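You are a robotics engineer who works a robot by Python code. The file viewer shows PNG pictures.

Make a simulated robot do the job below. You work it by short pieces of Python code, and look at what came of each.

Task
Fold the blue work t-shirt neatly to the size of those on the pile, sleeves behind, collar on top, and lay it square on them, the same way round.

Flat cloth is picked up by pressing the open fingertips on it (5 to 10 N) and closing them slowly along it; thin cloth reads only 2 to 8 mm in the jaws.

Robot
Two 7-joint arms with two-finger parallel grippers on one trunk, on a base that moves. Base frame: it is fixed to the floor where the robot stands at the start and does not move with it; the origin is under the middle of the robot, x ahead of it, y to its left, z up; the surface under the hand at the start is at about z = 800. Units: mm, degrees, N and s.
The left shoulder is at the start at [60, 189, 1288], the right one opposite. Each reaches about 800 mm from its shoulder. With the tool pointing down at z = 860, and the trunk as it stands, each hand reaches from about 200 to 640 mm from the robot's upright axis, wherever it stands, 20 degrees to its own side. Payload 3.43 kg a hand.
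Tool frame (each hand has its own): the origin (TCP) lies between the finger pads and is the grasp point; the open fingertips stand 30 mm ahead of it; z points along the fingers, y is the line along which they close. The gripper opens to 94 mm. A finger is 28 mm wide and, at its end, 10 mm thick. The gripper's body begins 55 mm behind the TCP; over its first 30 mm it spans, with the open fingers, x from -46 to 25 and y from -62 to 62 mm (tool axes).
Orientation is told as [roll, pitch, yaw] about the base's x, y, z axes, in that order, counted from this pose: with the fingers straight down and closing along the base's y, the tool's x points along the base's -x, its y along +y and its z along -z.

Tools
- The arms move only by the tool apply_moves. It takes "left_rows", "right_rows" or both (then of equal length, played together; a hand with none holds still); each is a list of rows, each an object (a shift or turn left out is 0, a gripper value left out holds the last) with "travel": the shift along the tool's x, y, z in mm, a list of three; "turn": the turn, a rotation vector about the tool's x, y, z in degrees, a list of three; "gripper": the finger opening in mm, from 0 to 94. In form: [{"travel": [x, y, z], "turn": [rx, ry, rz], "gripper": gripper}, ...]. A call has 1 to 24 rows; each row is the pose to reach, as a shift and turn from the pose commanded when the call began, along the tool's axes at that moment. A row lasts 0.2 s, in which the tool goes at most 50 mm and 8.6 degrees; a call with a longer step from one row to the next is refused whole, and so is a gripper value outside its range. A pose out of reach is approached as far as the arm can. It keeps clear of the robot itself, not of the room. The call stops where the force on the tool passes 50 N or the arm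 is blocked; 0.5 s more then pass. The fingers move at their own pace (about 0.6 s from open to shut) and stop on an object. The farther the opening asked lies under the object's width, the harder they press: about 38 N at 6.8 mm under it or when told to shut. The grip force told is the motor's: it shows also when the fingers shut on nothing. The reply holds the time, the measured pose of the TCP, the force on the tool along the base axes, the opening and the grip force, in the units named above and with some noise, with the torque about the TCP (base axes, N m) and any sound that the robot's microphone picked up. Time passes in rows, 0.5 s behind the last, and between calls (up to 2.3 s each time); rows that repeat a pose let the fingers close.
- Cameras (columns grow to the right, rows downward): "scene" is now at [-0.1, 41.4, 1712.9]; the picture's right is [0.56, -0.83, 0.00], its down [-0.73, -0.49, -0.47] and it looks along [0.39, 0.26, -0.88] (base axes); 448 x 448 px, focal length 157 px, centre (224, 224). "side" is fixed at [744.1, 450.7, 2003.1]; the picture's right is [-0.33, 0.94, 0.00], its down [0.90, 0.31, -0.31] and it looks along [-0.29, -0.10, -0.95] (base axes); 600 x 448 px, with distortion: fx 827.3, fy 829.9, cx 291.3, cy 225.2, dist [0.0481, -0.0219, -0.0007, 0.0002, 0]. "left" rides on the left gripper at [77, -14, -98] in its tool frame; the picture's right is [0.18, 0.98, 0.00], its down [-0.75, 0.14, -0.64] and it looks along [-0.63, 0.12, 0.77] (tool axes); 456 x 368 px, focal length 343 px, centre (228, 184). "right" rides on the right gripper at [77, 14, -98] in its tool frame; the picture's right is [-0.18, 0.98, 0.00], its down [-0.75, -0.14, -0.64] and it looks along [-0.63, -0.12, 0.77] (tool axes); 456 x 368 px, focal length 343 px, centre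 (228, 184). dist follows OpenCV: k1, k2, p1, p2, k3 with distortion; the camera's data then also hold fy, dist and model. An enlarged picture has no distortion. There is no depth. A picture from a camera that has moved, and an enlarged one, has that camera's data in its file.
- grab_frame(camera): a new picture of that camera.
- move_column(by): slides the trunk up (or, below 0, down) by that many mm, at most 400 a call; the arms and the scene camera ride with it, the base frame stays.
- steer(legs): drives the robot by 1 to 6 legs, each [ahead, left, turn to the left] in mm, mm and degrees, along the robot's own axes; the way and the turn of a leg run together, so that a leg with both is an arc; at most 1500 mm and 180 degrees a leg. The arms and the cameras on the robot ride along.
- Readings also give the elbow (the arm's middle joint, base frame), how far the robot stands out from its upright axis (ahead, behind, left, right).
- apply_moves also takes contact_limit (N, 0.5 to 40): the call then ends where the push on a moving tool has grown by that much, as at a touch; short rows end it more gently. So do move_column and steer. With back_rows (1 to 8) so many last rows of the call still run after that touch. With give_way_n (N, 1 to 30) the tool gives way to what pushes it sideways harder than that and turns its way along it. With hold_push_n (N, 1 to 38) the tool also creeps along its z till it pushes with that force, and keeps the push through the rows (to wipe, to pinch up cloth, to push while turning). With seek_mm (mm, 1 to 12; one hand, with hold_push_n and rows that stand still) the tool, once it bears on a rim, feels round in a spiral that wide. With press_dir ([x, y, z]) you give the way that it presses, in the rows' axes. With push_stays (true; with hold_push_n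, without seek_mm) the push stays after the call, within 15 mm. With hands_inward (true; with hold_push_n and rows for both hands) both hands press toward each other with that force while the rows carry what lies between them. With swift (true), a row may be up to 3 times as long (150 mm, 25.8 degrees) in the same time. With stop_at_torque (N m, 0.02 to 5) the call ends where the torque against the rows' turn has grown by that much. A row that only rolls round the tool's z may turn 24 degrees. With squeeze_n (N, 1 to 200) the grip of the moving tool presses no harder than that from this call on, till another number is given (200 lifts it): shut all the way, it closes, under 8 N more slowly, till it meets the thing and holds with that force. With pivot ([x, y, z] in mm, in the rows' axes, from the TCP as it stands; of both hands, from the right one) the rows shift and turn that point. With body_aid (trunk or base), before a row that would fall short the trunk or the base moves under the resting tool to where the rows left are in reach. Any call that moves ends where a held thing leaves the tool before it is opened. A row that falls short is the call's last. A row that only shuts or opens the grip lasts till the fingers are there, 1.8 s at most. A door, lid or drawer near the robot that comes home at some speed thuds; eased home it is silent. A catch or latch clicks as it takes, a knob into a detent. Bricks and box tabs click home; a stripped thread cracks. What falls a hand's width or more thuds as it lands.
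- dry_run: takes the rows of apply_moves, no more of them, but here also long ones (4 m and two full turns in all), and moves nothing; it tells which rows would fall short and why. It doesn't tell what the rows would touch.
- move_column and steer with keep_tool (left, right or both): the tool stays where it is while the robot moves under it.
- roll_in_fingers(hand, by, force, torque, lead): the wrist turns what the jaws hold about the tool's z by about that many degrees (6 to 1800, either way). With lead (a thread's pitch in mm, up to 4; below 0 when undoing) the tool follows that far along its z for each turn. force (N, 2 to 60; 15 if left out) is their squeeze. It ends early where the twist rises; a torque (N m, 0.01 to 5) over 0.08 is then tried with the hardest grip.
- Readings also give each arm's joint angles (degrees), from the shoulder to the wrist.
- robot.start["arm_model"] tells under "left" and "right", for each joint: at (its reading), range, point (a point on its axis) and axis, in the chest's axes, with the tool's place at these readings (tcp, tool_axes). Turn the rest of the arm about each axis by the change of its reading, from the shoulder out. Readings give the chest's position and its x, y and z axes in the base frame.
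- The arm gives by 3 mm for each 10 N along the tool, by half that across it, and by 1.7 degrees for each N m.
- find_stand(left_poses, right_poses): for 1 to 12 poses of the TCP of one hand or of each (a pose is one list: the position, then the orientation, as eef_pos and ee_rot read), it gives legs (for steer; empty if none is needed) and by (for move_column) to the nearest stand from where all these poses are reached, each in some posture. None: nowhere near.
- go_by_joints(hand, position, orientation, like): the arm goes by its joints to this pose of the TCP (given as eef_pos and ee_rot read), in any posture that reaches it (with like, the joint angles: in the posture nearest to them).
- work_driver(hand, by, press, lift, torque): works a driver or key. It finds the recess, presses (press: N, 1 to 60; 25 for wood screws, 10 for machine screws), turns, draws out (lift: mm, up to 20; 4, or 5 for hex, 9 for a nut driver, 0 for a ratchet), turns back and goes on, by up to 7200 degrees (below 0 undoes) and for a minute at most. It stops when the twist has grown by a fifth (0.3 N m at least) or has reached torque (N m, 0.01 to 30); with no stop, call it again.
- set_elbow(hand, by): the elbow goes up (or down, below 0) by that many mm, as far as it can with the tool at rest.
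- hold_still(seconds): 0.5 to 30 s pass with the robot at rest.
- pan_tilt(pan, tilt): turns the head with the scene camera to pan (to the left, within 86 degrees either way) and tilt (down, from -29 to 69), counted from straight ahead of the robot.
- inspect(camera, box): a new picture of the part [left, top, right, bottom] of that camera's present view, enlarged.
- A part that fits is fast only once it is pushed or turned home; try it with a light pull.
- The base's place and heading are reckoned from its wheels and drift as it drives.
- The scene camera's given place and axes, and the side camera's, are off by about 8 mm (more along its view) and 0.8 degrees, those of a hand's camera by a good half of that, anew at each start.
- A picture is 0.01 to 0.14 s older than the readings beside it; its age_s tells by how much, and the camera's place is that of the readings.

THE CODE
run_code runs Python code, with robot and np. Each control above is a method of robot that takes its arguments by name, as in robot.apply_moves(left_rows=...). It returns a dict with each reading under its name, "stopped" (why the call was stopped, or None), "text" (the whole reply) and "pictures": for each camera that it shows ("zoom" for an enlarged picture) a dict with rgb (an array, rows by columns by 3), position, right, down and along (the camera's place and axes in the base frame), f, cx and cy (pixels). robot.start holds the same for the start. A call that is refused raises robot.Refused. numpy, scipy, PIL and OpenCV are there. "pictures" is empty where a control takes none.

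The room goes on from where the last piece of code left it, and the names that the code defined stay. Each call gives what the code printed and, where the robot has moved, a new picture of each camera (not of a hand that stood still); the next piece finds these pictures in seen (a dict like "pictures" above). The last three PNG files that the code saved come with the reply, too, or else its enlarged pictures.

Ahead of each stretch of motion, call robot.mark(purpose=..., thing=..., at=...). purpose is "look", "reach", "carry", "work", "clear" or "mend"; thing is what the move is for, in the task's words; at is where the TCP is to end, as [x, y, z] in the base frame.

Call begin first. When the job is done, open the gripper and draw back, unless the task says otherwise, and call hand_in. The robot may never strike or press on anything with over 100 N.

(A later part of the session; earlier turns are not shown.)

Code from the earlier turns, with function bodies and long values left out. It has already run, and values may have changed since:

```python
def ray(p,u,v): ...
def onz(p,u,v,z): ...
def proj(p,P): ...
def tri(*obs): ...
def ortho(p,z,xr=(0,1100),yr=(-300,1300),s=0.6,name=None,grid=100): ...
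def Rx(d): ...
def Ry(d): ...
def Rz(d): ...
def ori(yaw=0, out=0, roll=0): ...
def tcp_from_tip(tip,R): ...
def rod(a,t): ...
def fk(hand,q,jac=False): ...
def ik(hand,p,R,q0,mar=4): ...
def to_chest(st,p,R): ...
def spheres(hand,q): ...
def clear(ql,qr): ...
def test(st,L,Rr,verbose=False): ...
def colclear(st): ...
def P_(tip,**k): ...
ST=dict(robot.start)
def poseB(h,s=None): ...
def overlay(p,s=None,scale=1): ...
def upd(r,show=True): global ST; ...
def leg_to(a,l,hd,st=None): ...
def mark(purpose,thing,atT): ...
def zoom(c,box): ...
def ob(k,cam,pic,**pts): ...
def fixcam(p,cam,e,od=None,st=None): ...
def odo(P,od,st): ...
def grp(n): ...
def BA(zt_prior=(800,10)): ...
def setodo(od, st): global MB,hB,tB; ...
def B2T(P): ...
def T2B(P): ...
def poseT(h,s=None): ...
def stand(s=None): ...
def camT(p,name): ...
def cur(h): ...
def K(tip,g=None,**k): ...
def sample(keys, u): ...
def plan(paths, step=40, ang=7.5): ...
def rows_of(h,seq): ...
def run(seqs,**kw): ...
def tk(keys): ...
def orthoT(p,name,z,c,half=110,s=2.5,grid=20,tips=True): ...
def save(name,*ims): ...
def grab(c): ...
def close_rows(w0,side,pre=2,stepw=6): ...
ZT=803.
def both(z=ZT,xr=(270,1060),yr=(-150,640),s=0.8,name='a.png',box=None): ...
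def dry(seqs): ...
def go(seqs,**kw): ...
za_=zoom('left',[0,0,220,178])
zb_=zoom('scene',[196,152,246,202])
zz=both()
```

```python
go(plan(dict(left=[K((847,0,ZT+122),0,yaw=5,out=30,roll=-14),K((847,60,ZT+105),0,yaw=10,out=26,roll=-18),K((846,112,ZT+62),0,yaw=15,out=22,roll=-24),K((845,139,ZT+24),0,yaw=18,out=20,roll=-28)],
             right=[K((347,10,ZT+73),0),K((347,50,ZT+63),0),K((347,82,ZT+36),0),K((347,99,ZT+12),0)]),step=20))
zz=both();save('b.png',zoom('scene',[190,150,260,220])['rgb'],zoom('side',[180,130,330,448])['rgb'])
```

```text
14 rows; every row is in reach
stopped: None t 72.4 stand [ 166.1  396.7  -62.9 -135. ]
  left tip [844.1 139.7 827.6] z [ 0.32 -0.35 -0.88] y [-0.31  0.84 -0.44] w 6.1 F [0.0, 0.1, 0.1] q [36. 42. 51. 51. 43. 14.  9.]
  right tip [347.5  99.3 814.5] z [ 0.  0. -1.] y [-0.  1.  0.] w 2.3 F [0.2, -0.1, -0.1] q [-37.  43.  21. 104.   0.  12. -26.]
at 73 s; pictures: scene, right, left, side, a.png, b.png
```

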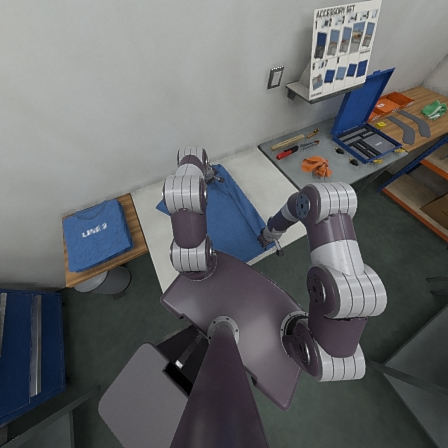

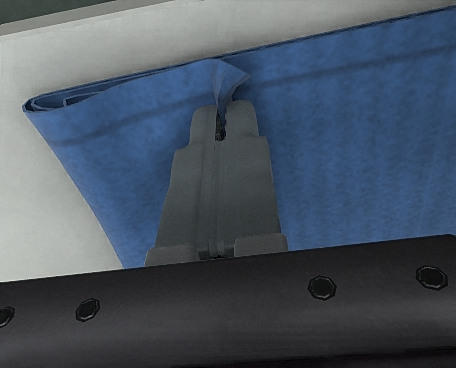

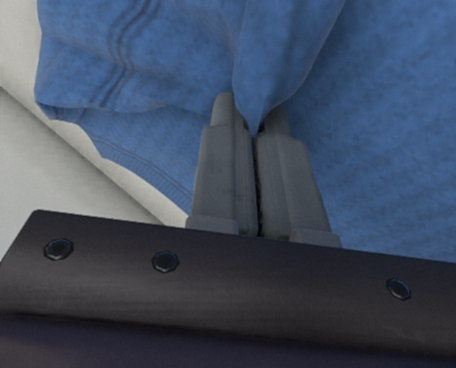

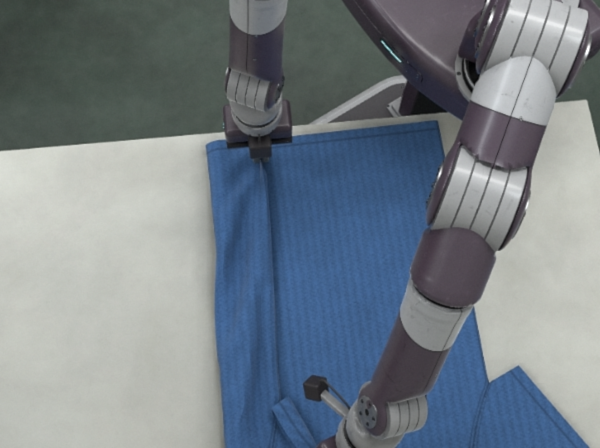

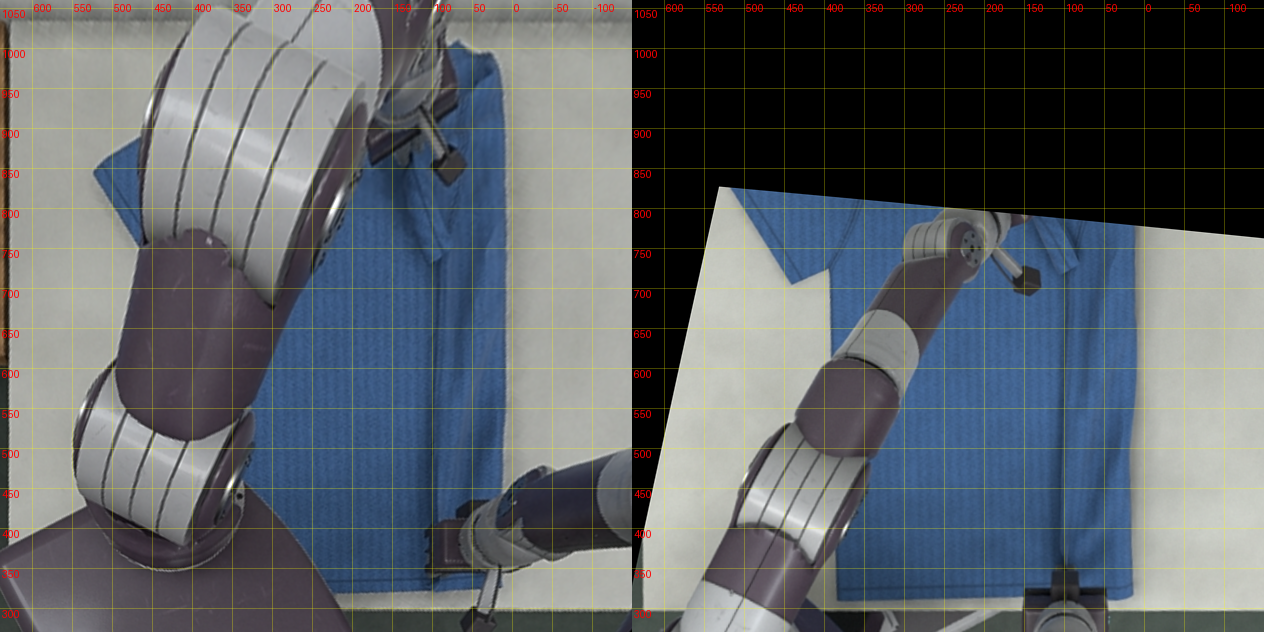

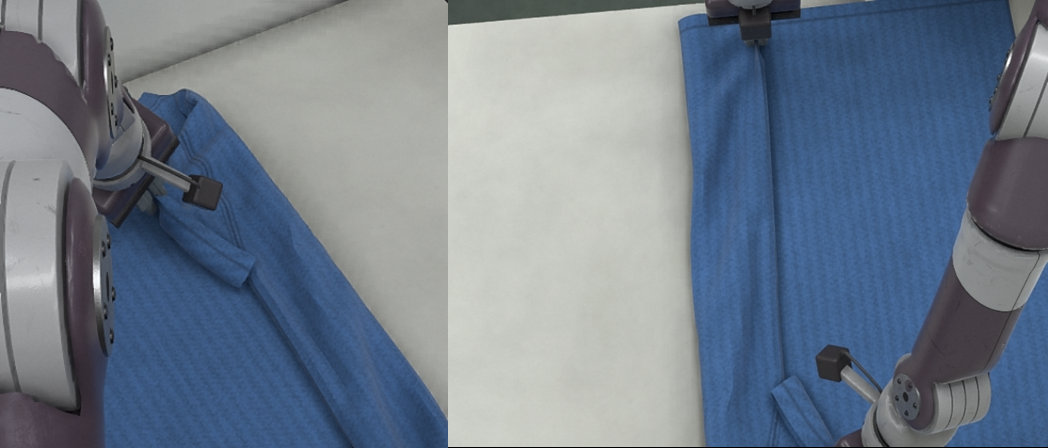

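```python
kh=dict(yaw=18,out=20,roll=-15)
mark('clear','let go of the right flap',tcp_from_tip((800,110,ZT+70),ori(**kh)))
go(plan(dict(left=[K((845,147,ZT+15),0,**kh),K((845,152,ZT+15),20,**kh),K((843,160,ZT+17),44,**kh),K((843,160,ZT+18),44,**kh),K((832,156,ZT+55),44,**kh),K((790,115,ZT+70),10,yaw=18,out=22,roll=-5)],
             right=[K((347,104,ZT+10),0),K((347,108,ZT+10),18),K((347,117,ZT+11),40),K((347,117,ZT+12),40),K((350,117,ZT+45),40),K((385,40,ZT+80),40)]),step=25))
zz=both();save('b.png',zoom('scene',[190,150,260,220])['rgb'],zoom('side',[180,130,330,448])['rgb'])
save('c.png',orthoT(grab('left'),'left',815,(810,120),half=110,s=2.5))
```

```text
11 rows; every row is in reach
stopped: None t 75.2 stand [ 166.1  396.7  -62.9 -131.1]
  left tip [791.1 114.6 873.4] z [ 0.36  0.04 -0.93] y [-0.31  0.95 -0.08] w 10.1 F [0.0, 0.0, 0.0] q [ 20.  46.  25.  72. -35.  28.  91.]
  right tip [384.   39.  883.3] z [ 0.  0. -1.] y [-0.  1.  0.] w 40.0 F [-0.3, 0.0, -0.3] q [-32.  41.  14.  96.  -0.  29. -31.]
at 75 s; pictures: scene, right, left, side, a.png, b.png, c.png
```

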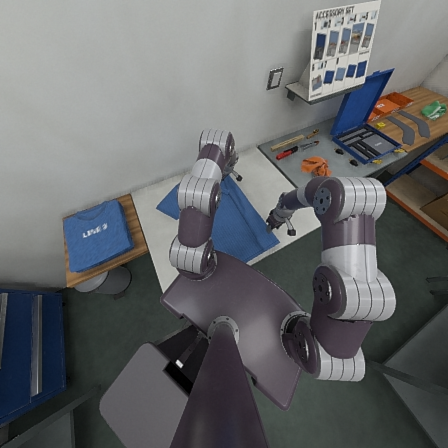

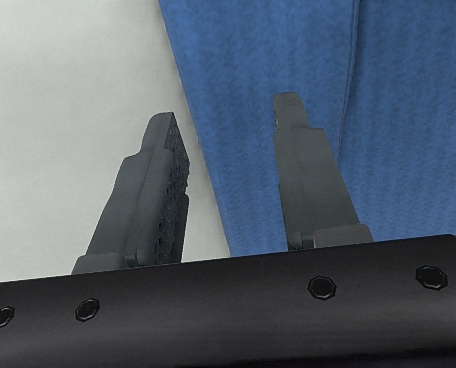

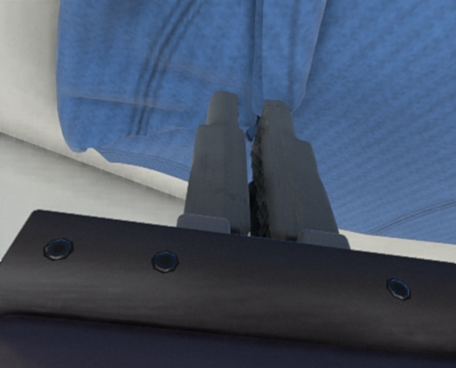

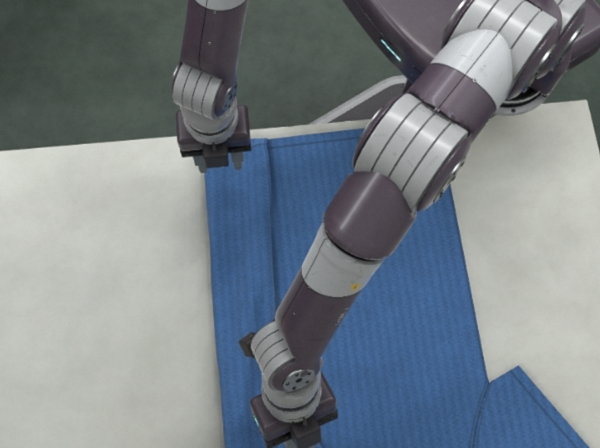

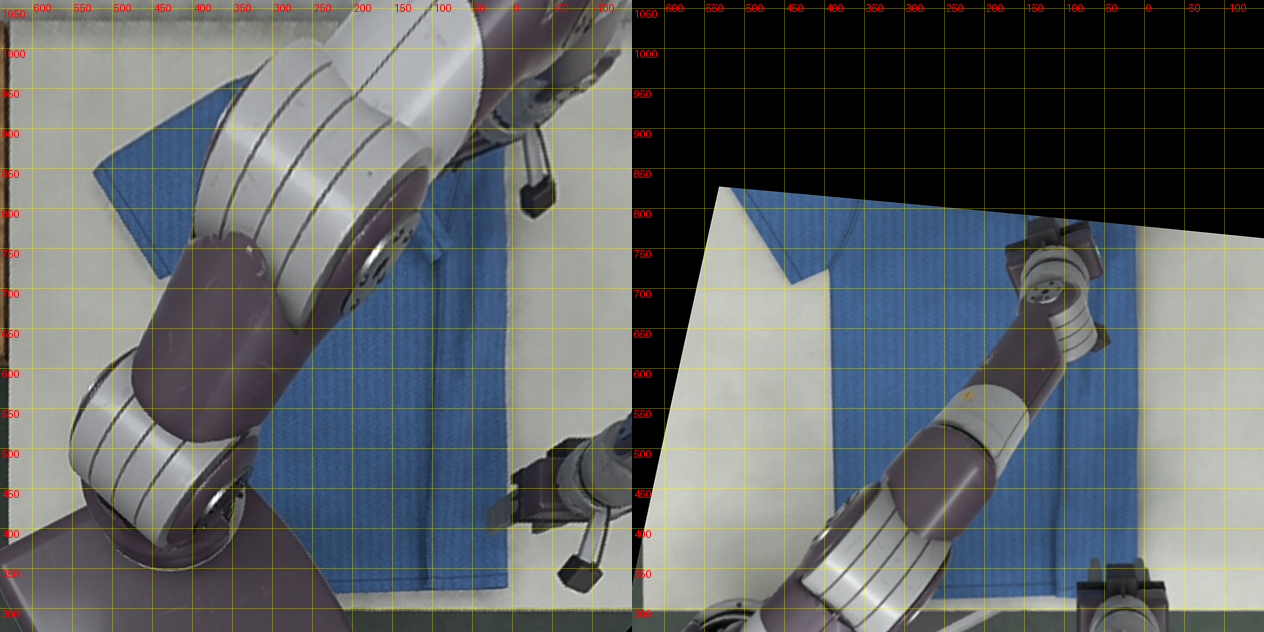

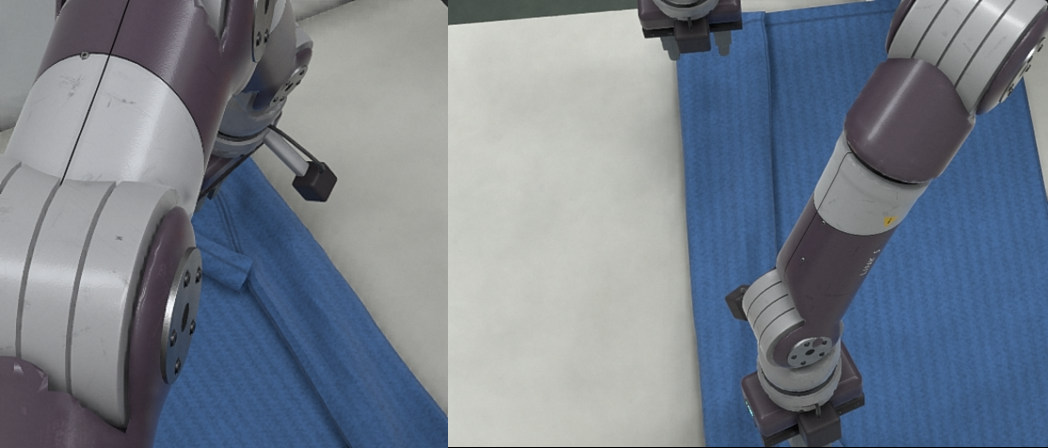

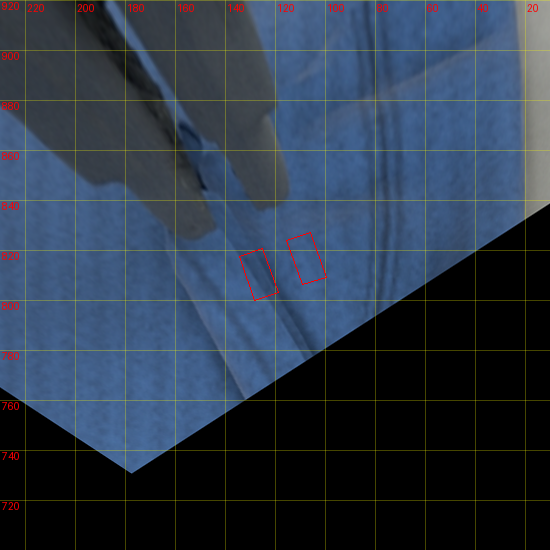

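```python
ks=dict(yaw=22,out=22,roll=3)
mark('mend','turn the doubled cuff out flat',tcp_from_tip((805,145,ZT+7),ori(**ks)))
go(plan(dict(left=[K((818,100,ZT+16),6,**ks)]),step=25))
rows=[dict(travel=[0,0,0])]*6+[dict(travel=[0,(w-6-4)/2,0],gripper=w) for w in(16,24,32,40,48,56,64,72,80,88,94)]+[dict(travel=[0,44,0],gripper=94)]
r=upd(robot.apply_moves(left_rows=rows,hold_push_n=4))
zz=both();save('b.png',zoom('scene',[190,150,260,220])['rgb'],zoom('side',[200,336,350,448])['rgb'])
```

```text
3 rows; every row is in reach
stopped: None t 76.4 stand [ 166.1  396.7  -62.9 -131. ]
  left tip [817.4  99.9 818.8] z [ 0.35  0.19 -0.92] y [-0.37  0.93  0.05] w 5.2 F [-0.1, -0.1, 0.5] q [ 18.  67.  16.  52. -34.  43.  91.]
  right tip [384.1  39.7 883.4] z [ 0. -0. -1.] y [-0.  1. -0.] w 40.0 F [-0.2, 0.1, 0.2] q [-32.  41.  14.  96.  -0.  29. -31.]
stopped: None t 80.5 stand [ 166.1  396.7  -62.9 -131. ]
  left tip [806.2 141.8 808.3] z [ 0.35  0.18 -0.92] y [-0.38  0.93  0.04] w 93.8 F [0.8, -1.3, 3.9] q [ 21.  59.  24.  61. -40.  34.  97.]
  right tip [384.3  39.5 883.3] z [ 0. -0. -1.] y [-0.  1. -0.] w 40.0 F [-0.2, 0.0, 0.2] q [-32.  41.  14.  96.  -0.  29. -31.]
at 81 s; pictures: scene, left, side, a.png, b.png
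```

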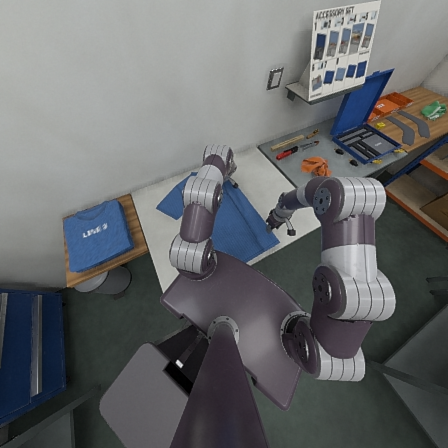

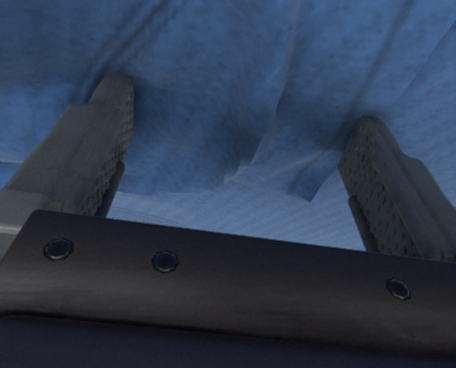

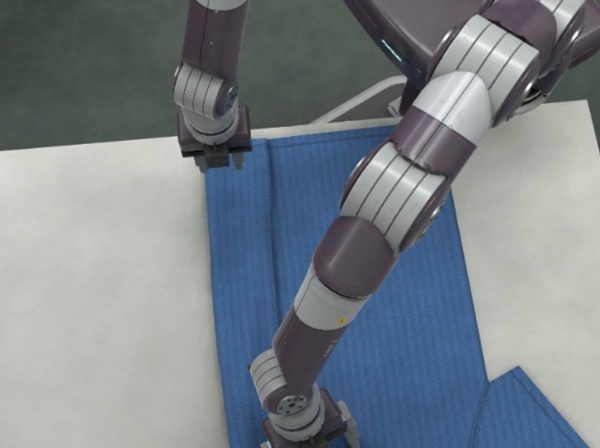

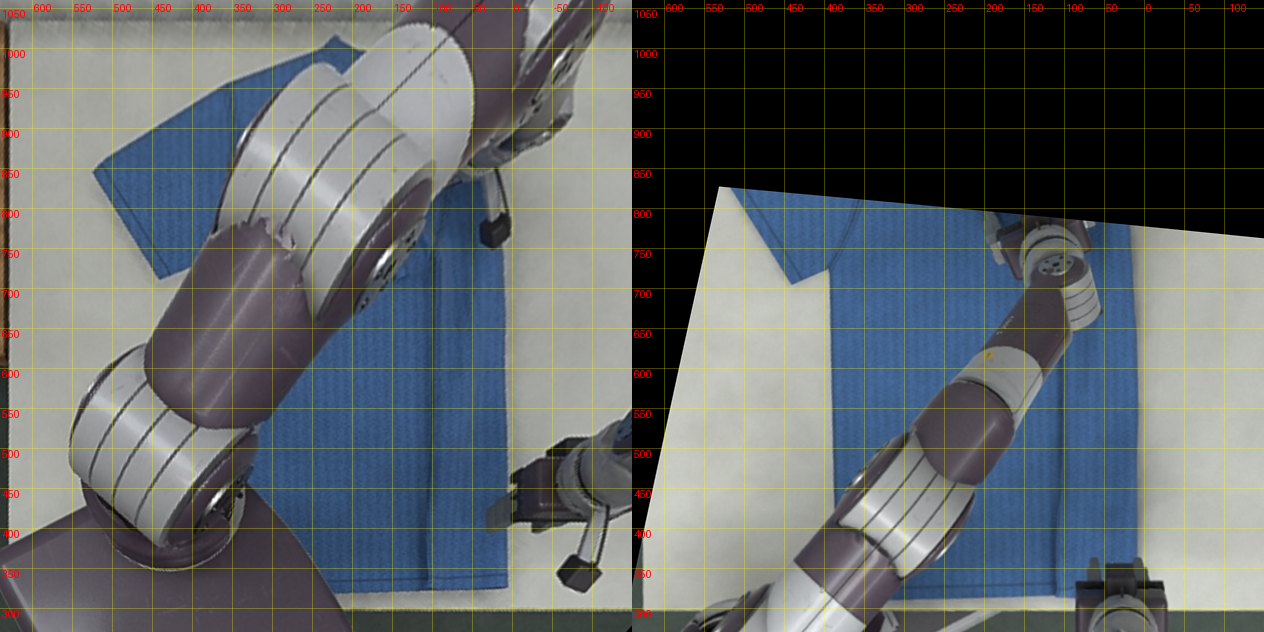

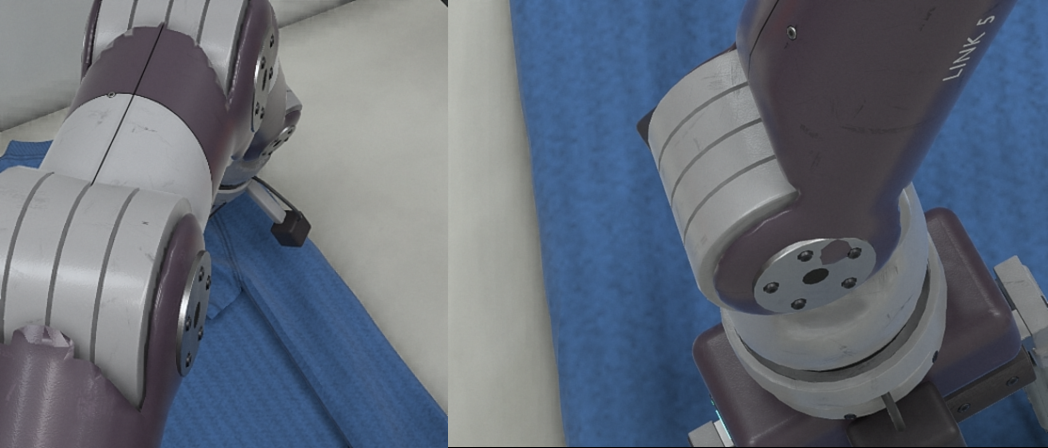

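```python
kf=dict(yaw=-8,out=38);kn=dict(yaw=-90,out=-20)
mark('reach','folded right edge of the t-shirt',tcp_from_tip((925,42,ZT+6),ori(**kf)))
go(plan(dict(left=[K((802,139,ZT+22),94,**ks),K((835,100,ZT+55),60,yaw=8,out=30),K((897,46,ZT+42),38,**kf)],
             right=[K((380,35,ZT+75),40,yaw=-15),K((368,25,ZT+55),40,yaw=-55,out=-10),K((360,20,ZT+32),40,**kn)]),step=35))
zz=both();save('b.png',orthoT(grab('left'),'left',809,(920,60),half=110,s=2.5),orthoT(grab('right'),'right',809,(370,40),half=110,s=2.5))
```

```text
14 rows; every row is in reach
stopped: None t 84.1 stand [ 166.1  396.7  -62.9 -131.1]
  left tip [896.7  46.9 843.2] z [ 0.61 -0.08 -0.79] y [0.14 0.99 0.01] w 37.6 F [0.2, -0.4, -0.1] q [ 20.  69.  18.  47. -57.  25.  82.]
  right tip [360.3  20.  835.6] z [-0.    0.35 -0.94] y [ 1. -0. -0.] w 40.0 F [-0.7, 0.0, 0.6] q [-20.  56.  11.  82.  20.  46.  31.]
at 84 s; pictures: scene, right, left, side, a.png, b.png
```

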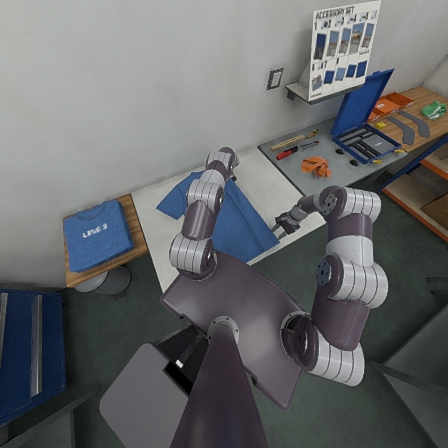

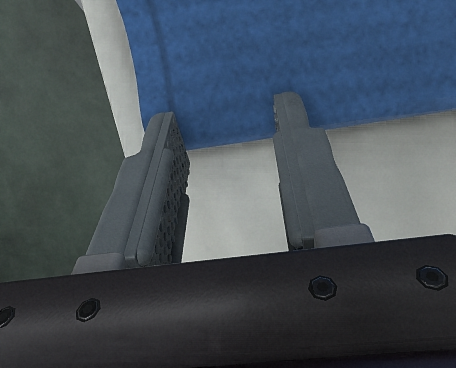

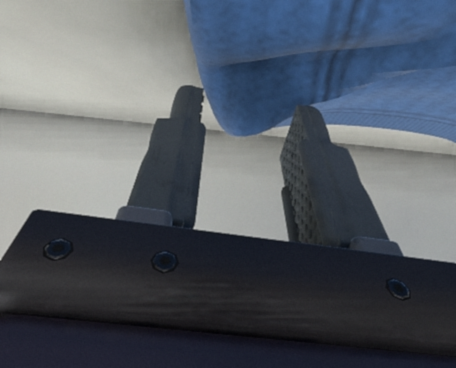

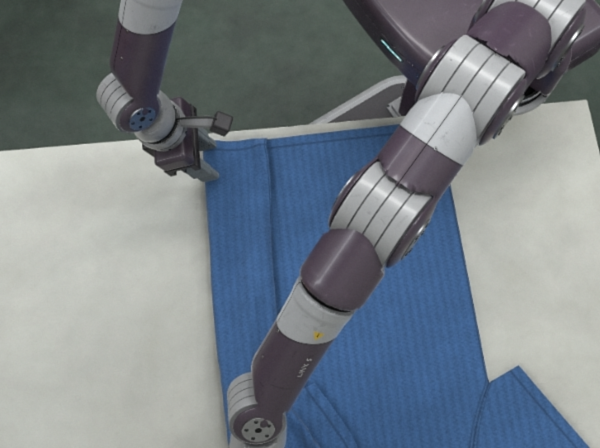

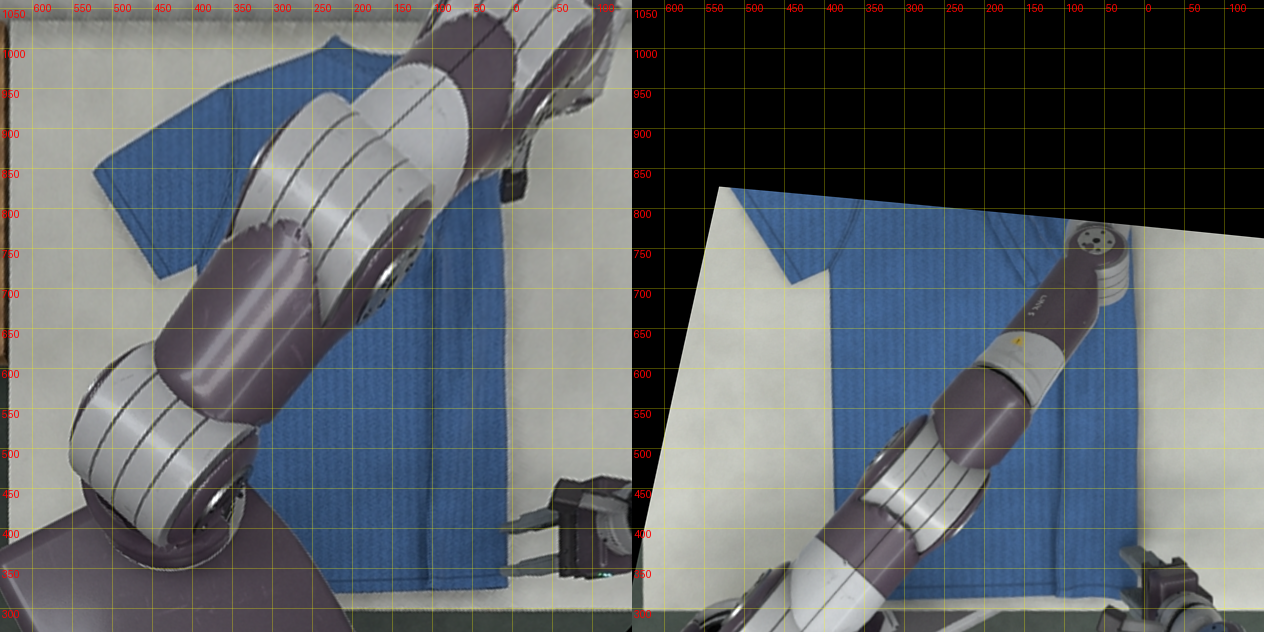

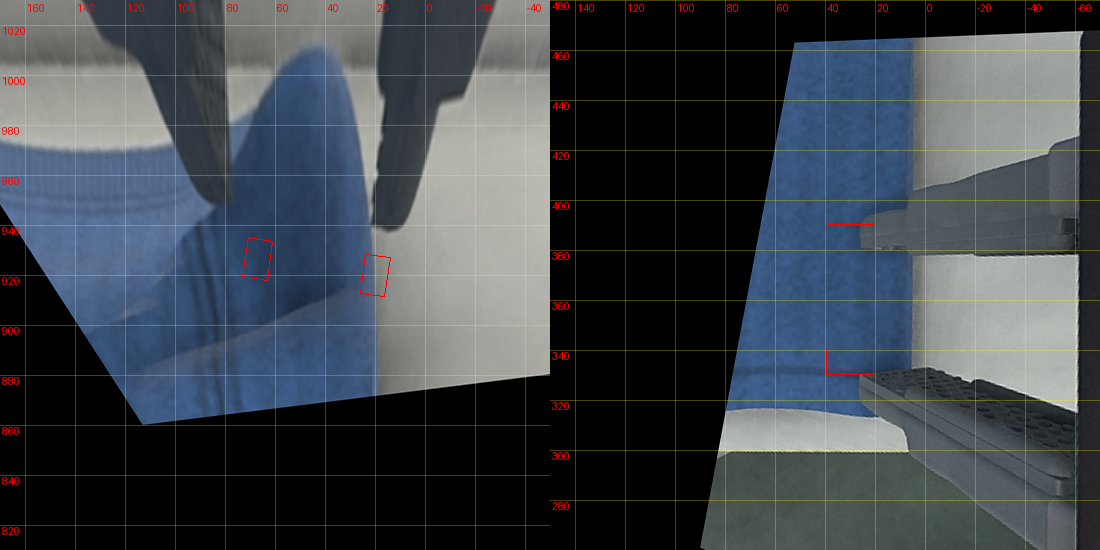

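```python
go(plan(dict(left=[K((928,50,ZT+20),38,**kf)],right=[K((358,20,ZT+18),40,**kn)]),step=25))
mark('work','pinch the folded right edge',tcp_from_tip((938,65,ZT+6),ori(**kf)))
cl=close_rows(38,1,pre=9,stepw=6);cr=close_rows(40,1,pre=9,stepw=6)
print(len(cl),len(cr))
r=upd(robot.apply_moves(left_rows=cl+[cl[-1]],right_rows=cr+[cr[-1]],hold_push_n=8))
print(ST['left_grip_force'],ST['right_grip_force'])
save('a.png',zoom('side',[170,110,320,222])['rgb'],zoom('right',[100,0,356,206])['rgb']);save('b.png',zoom('left',[120,0,376,206])['rgb'])
```

```text
2 rows; every row is in reach
stopped: None t 85.0 stand [ 166.1  396.7  -62.9 -131.1]
  left tip [928.3  50.5 823. ] z [ 0.61 -0.08 -0.79] y [0.14 0.99 0.01] w 37.6 F [-0.1, -0.1, -0.1] q [ 23.  81.   8.  39. -48.  26.  71.]
  right tip [358.   20.6 820.5] z [ 0.    0.34 -0.94] y [1. 0. 0.] w 40.0 F [-0.6, -0.2, 0.4] q [-20.  57.  12.  82.  21.  44.  30.]
16 16
stopped: None t 88.5 stand [ 166.1  396.7  -62.9 -131. ]
  left tip [946.1  63.4 807.7] z [ 0.61 -0.09 -0.78] y [ 0.14  0.99 -0.  ] w 4.7 F [-1.0, -2.9, 7.8] q [ 25.  88.   3.  34. -43.  26.  64.]
  right tip [375.2  25.5 807.3] z [ 0.    0.34 -0.94] y [ 1. -0.  0.] w 2.2 F [-1.9, -0.4, 8.4] q [-22.  61.  11.  78.  21.  45.  32.]
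38.0 38.0
at 89 s; pictures: scene, right, left, side, a.png, b.png
```

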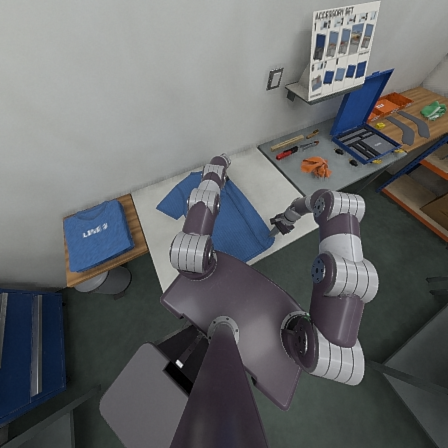

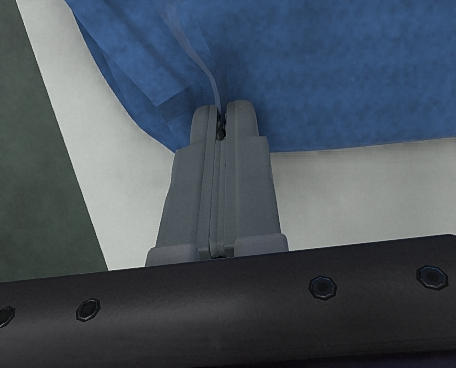

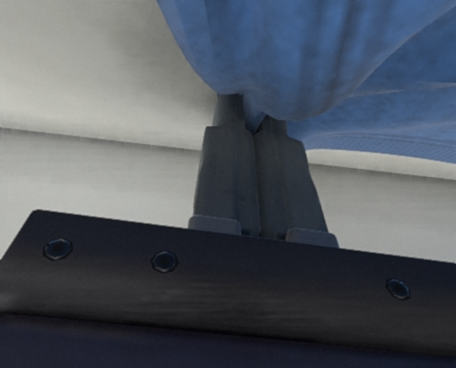

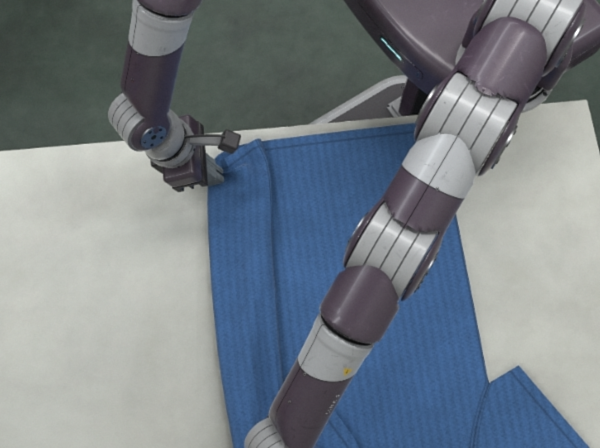

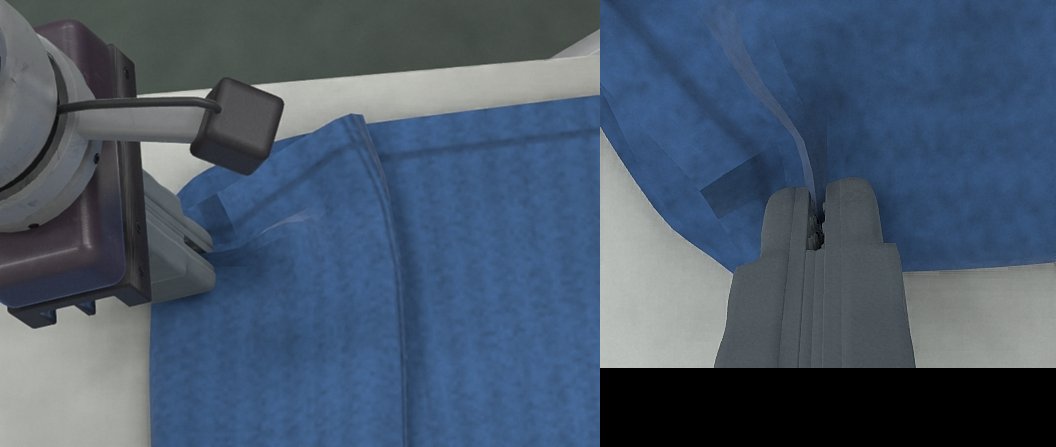

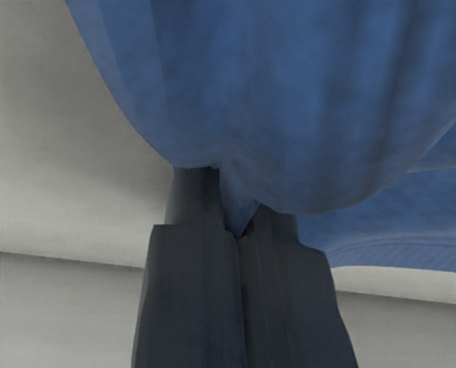

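```python
mark('mend','pinch all layers at the hem corner',tcp_from_tip((405,24,ZT+5),ori(yaw=-90,out=-6)))
rows=[dict(travel=[0,-(w-2)/2+2,0],gripper=w) for w in(14,22,30,38,42)]+[dict(travel=[0,-20,0],gripper=42)]
upd(robot.apply_moves(right_rows=rows,hold_push_n=4),show=False)
kn=dict(yaw=-90,out=-6)
go(plan(dict(right=[K((357,22,ZT+20),44,yaw=-90,out=-16),K((372,24,ZT+24),72,**kn),K((373,26,ZT+14),72,**kn)]),step=25))
save('a.png',zoom('side',[170,110,320,222])['rgb'],orthoT(grab('right'),'right',809,(370,40),half=90,s=2.5))
```

```text
4 rows; every row is in reach
stopped: None t 91.4 stand [ 166.1  396.7  -62.9 -131.2]
  left tip [946.4  63.4 807.6] z [ 0.61 -0.09 -0.79] y [ 0.14  0.99 -0.  ] w 4.7 F [-1.5, -2.0, 8.1] q [ 25.  88.   3.  34. -43.  26.  64.]
  right tip [372.8  26.8 815.6] z [-0.01  0.11 -0.99] y [ 1.   -0.   -0.01] w 71.8 F [-0.3, -0.1, 0.3] q [-27.  53.  15.  88.  10.  29.  45.]
at 91 s; pictures: scene, right, side, a.png
```

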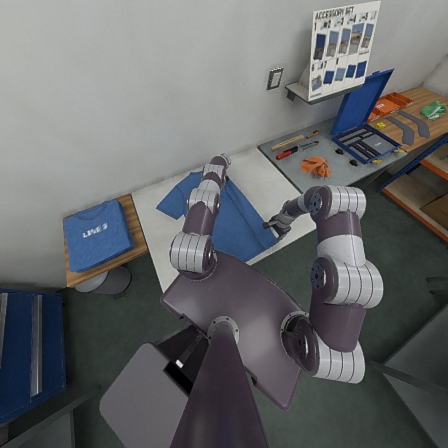

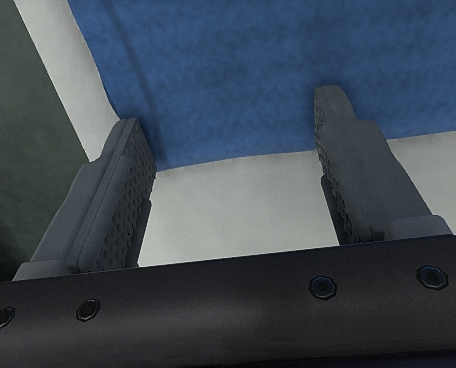

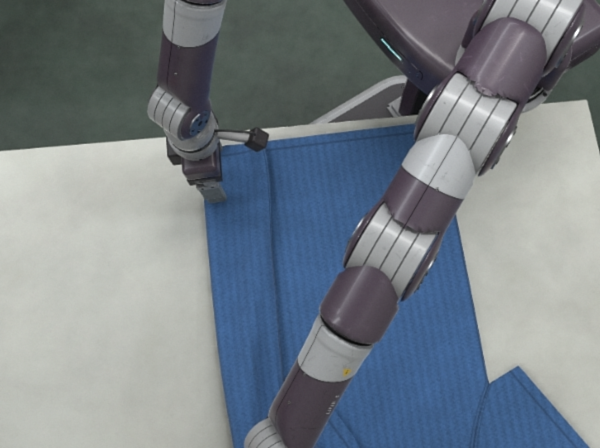

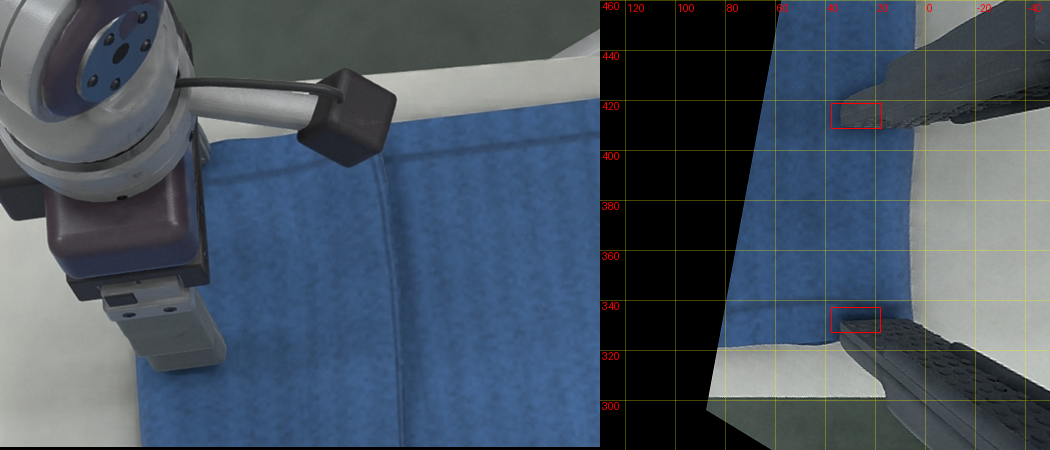

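```python
cr=close_rows(72,1,pre=6,stepw=6)
cr=[dict(travel=[r_['travel'][0]-2,r_['travel'][1]+4,0],gripper=r_['gripper']) for r_ in cr]
r=upd(robot.apply_moves(right_rows=cr+[cr[-1]],hold_push_n=10))
print(ST['left_grip_force'],ST['right_grip_force'])
save('a.png',zoom('side',[170,110,320,222])['rgb'],zoom('right',[100,0,356,206])['rgb'])
```

```text
stopped: None t 95.6 stand [ 166.1  396.7  -62.9 -130.9]
  left tip [946.3  63.8 807.7] z [ 0.61 -0.09 -0.78] y [ 0.14  0.99 -0.  ] w 4.7 F [-0.1, -2.4, 7.3] q [ 25.  88.   3.  34. -43.  26.  64.]
  right tip [409.9  25.  806.7] z [-0.01  0.11 -0.99] y [ 1.    0.   -0.01] w 7.7 F [-3.2, -0.5, 10.5] q [-30.  59.  12.  79.   9.  34.  49.]
38.2 24.4
at 96 s; pictures: scene, right, side, a.png
```

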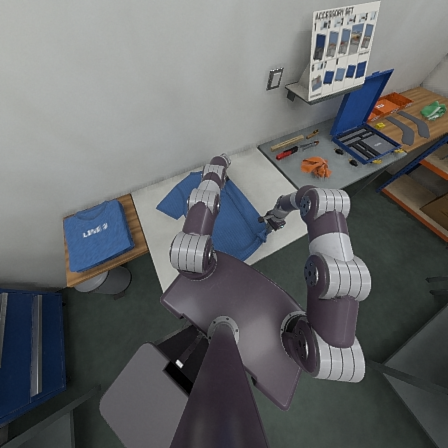

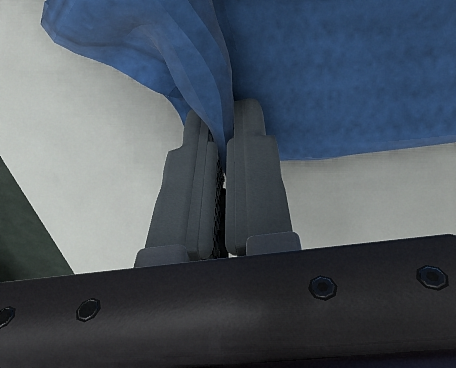

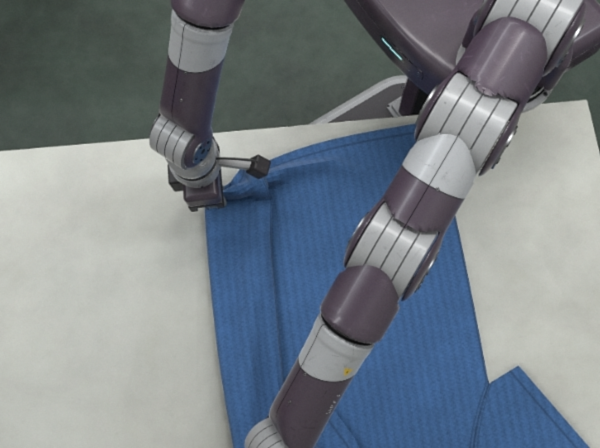

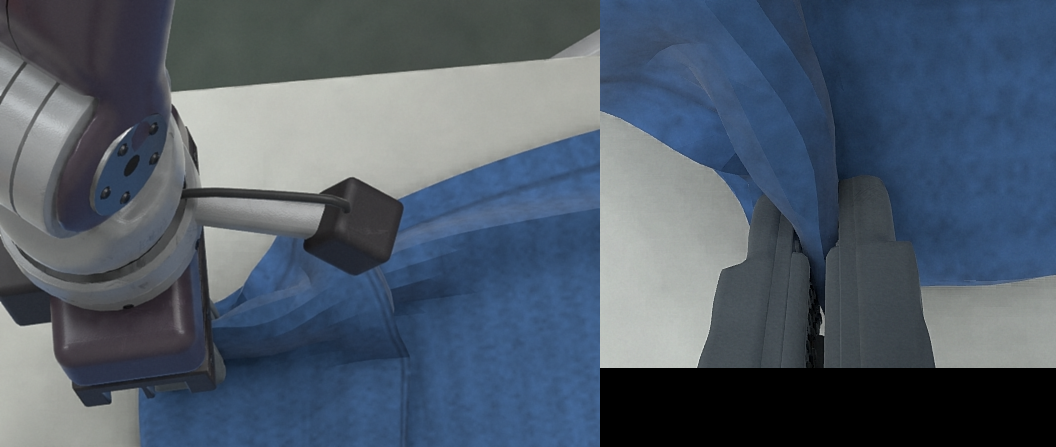

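```python
def FK_(l,h,roll,out=38,yaw=-8,g=0): return K((946,l,ZT+h),g,yaw=yaw,out=out,roll=roll)
def NK_(l,h,out,g=0): return K((410,l,ZT+h),g,yaw=-90,out=out)
SEG=[(397,[FK_(75,28,0),FK_(135,85,-10),FK_(195,140,-22)],[NK_(38,30,-6),NK_(102,92,-4),NK_(168,152,0)]),
     (590,[FK_(195,140,-22),FK_(250,190,-25),FK_(298,220,-28),FK_(372,165,-33)],[NK_(168,152,0),NK_(232,207,5),NK_(286,238,8),NK_(364,178,5)]),
     (790,[FK_(372,165,-33),FK_(450,95,-38),FK_(525,28,-45)],[NK_(364,178,5),NK_(445,103,22),NK_(525,26,38)])]
for l,F,N in SEG:
    st=stand();st[1]=l;print(l);test(st,tk(F),tk(N),True)
```

```text
397
[ 26.  81.  12.  32. -41.  27.  62.] 0.4 [-31.  52.  18.  78.   9.  35.  50.] 0.2 [210. 188.]
[ 34.  54.  31.  50. -47.   8.  69.] 0.2 [-39.  38.  19.  90.   6.  34.  61.] 0.3 [174. 150.]
[ 45.  44.  26.  72. -57. -11.  78.] 0.3 [-50.  27.  18.  98.  -0.  37.  77.] 0.3 [99. 84.]
590
[ 25.  70.   5.  47. -19.  13.  54.] 0.3 [-27.  42.  11.  78.  -0.  49.  54.] 0.1 [221. 220.]
[31. 58.  2. 68. 17.  5. 17.] 0.4 [-36.  29.  13.  89.  -6.  47.  67.] 0.3 [182. 196.]
[ 36.  37.  33.  56.  52.   9. -20.] 0.3 [-44.  22.  13.  95. -10.  49.  78.] 0.1 [148. 156.]
[ 46.  27.  72.  27.  76.  18. -46.] 0.3 [-53.  23.  18.  99.  -8.  39.  86.] 0.2 [86. 75.]
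790
[26. 73. -7. 58. 29.  4. 12.] 0.4 [-28.  38.  11.  81.  -6.  48.  59.] 0.2 [213. 228.]
[ 34.  56.  60.   6.  74.  11. -33.] 0.2 [-46.  33.  27.  91. -44.  31. 112.] 0.1 [142. 139.]
[ 44.  63.  64.   7. 114.  25. -76.] 0.1 [-66.  43.  40.  79. -66.  42. 152.] 0.0 [44. 30.]
at 96 s; pictures: none, as the robot has not moved
```

```python
mark('work','turn the t-shirt body over onto the left flap',tcp_from_tip(*SEG[2][1][-1][:2]))
go(plan(dict(left=SEG[0][1],right=SEG[0][2]),step=22))
print(ST['left_grip_force'],ST['right_grip_force'])
zz=both();save('b.png',zz['rgb'])
```

```text
12 rows; every row is in reach
stopped: None t 98.5 stand [ 166.1  396.7  -62.9 -131.1]
  left tip [945.4 195.7 939. ] z [ 0.61 -0.37 -0.7 ] y [ 0.14  0.92 -0.37] w 4.3 F [-0.8, -0.4, -0.7] q [ 45.  40.  34.  68. -60. -11.  81.]
  right tip [411.8 169.  951.3] z [ 0.  0. -1.] y [ 1. -0.  0.] w 7.7 F [0.6, 0.4, -0.1] q [-50.  30.  13. 103.   0.  35.  77.]
38.1 24.1
at 99 s; pictures: scene, right, left, side, a.png, b.png
```

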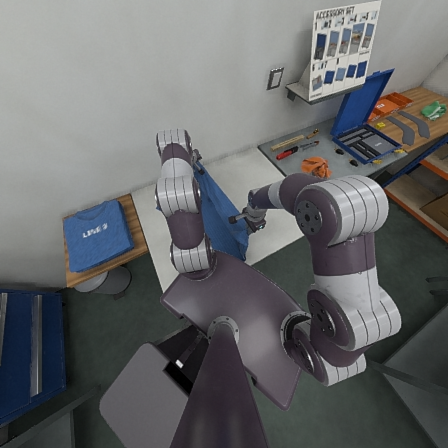

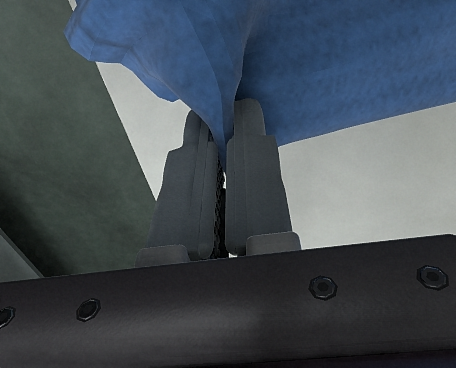

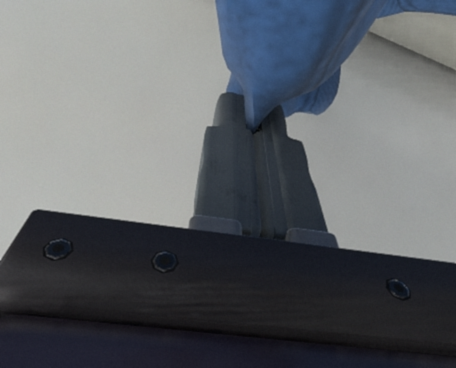

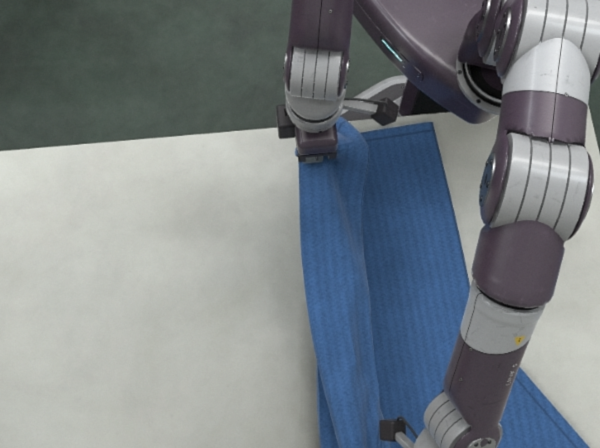

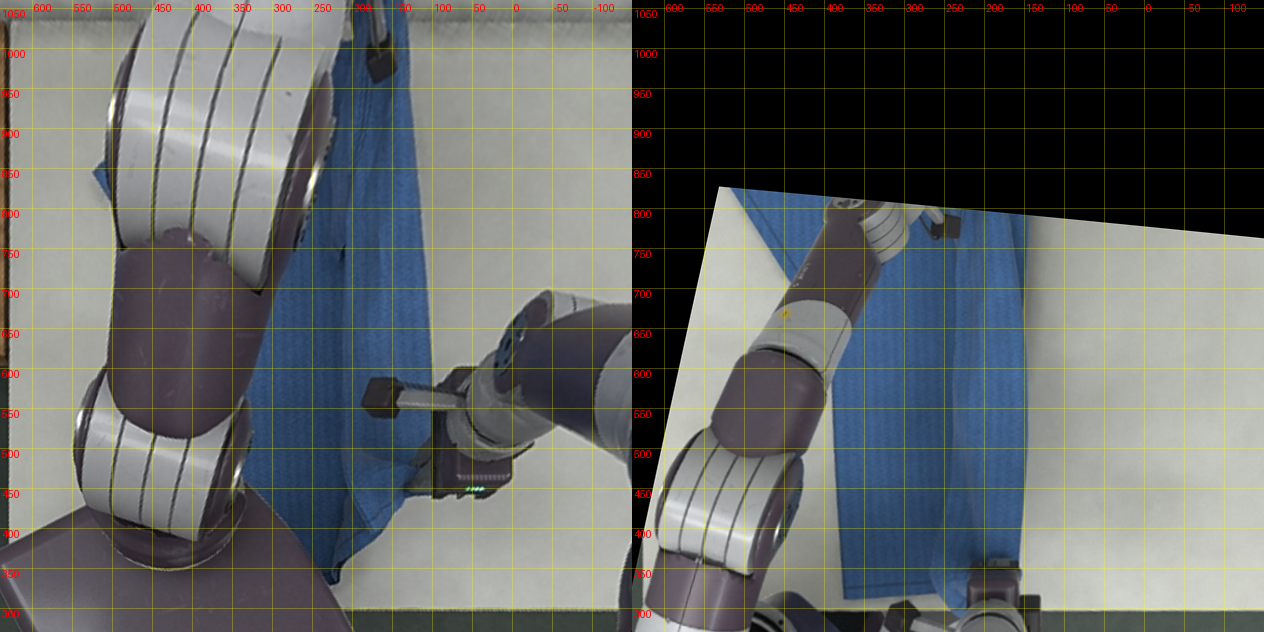

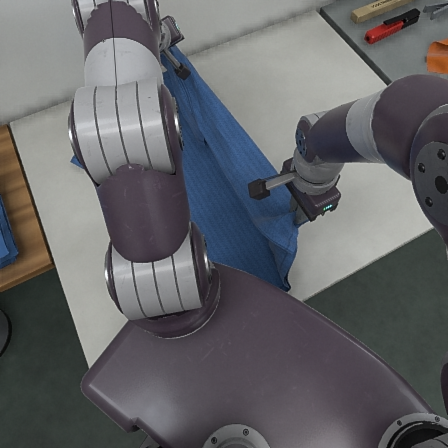

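```python
lg=leg_to(170,590,-63);print(lg)
upd(robot.steer(legs=[lg],keep_tool='both'))
go(plan(dict(left=[FK_(250,188,-25),FK_(298,218,-28)],right=[NK_(232,202,5),NK_(286,230,8)]),step=22))
zz=both();save('b.png',zz['rgb'])
```

```text
[-170.4, 91.4, -0.1]
stopped: None t 104.1 stand [ 175.4  588.   -63.  -131.2]
  left tip [945.2 195.1 937.9] z [ 0.61 -0.37 -0.7 ] y [ 0.14  0.92 -0.36] w 4.3 F [-0.5, -0.3, -0.3] q [ 26.  75. -11.  63. -29.  10.  64.]
  right tip [410.7 169.7 951. ] z [-0.  0. -1.] y [ 1. -0. -0.] w 7.7 F [0.3, 0.1, -0.2] q [-27.  42.   8.  84.   0.  46.  54.]
7 rows; every row is in reach
stopped: None t 106.2 stand [ 175.3  587.9  -63.  -131.7]
  left tip [ 944.4  297.2 1020.8] z [ 0.61 -0.44 -0.66] y [ 0.14  0.88 -0.46] w 4.3 F [-0.7, -0.6, -0.6] q [ 37.  53.  -8.  88. -74.  -7. 106.]
  right tip [ 410.3  284.9 1032.8] z [-0.   -0.14 -0.99] y [ 1.  0. -0.] w 7.6 F [0.3, 0.4, -0.6] q [-44.  23.   8. 100. -10.  46.  78.]
at 106 s; pictures: scene, right, left, side, a.png, b.png
```

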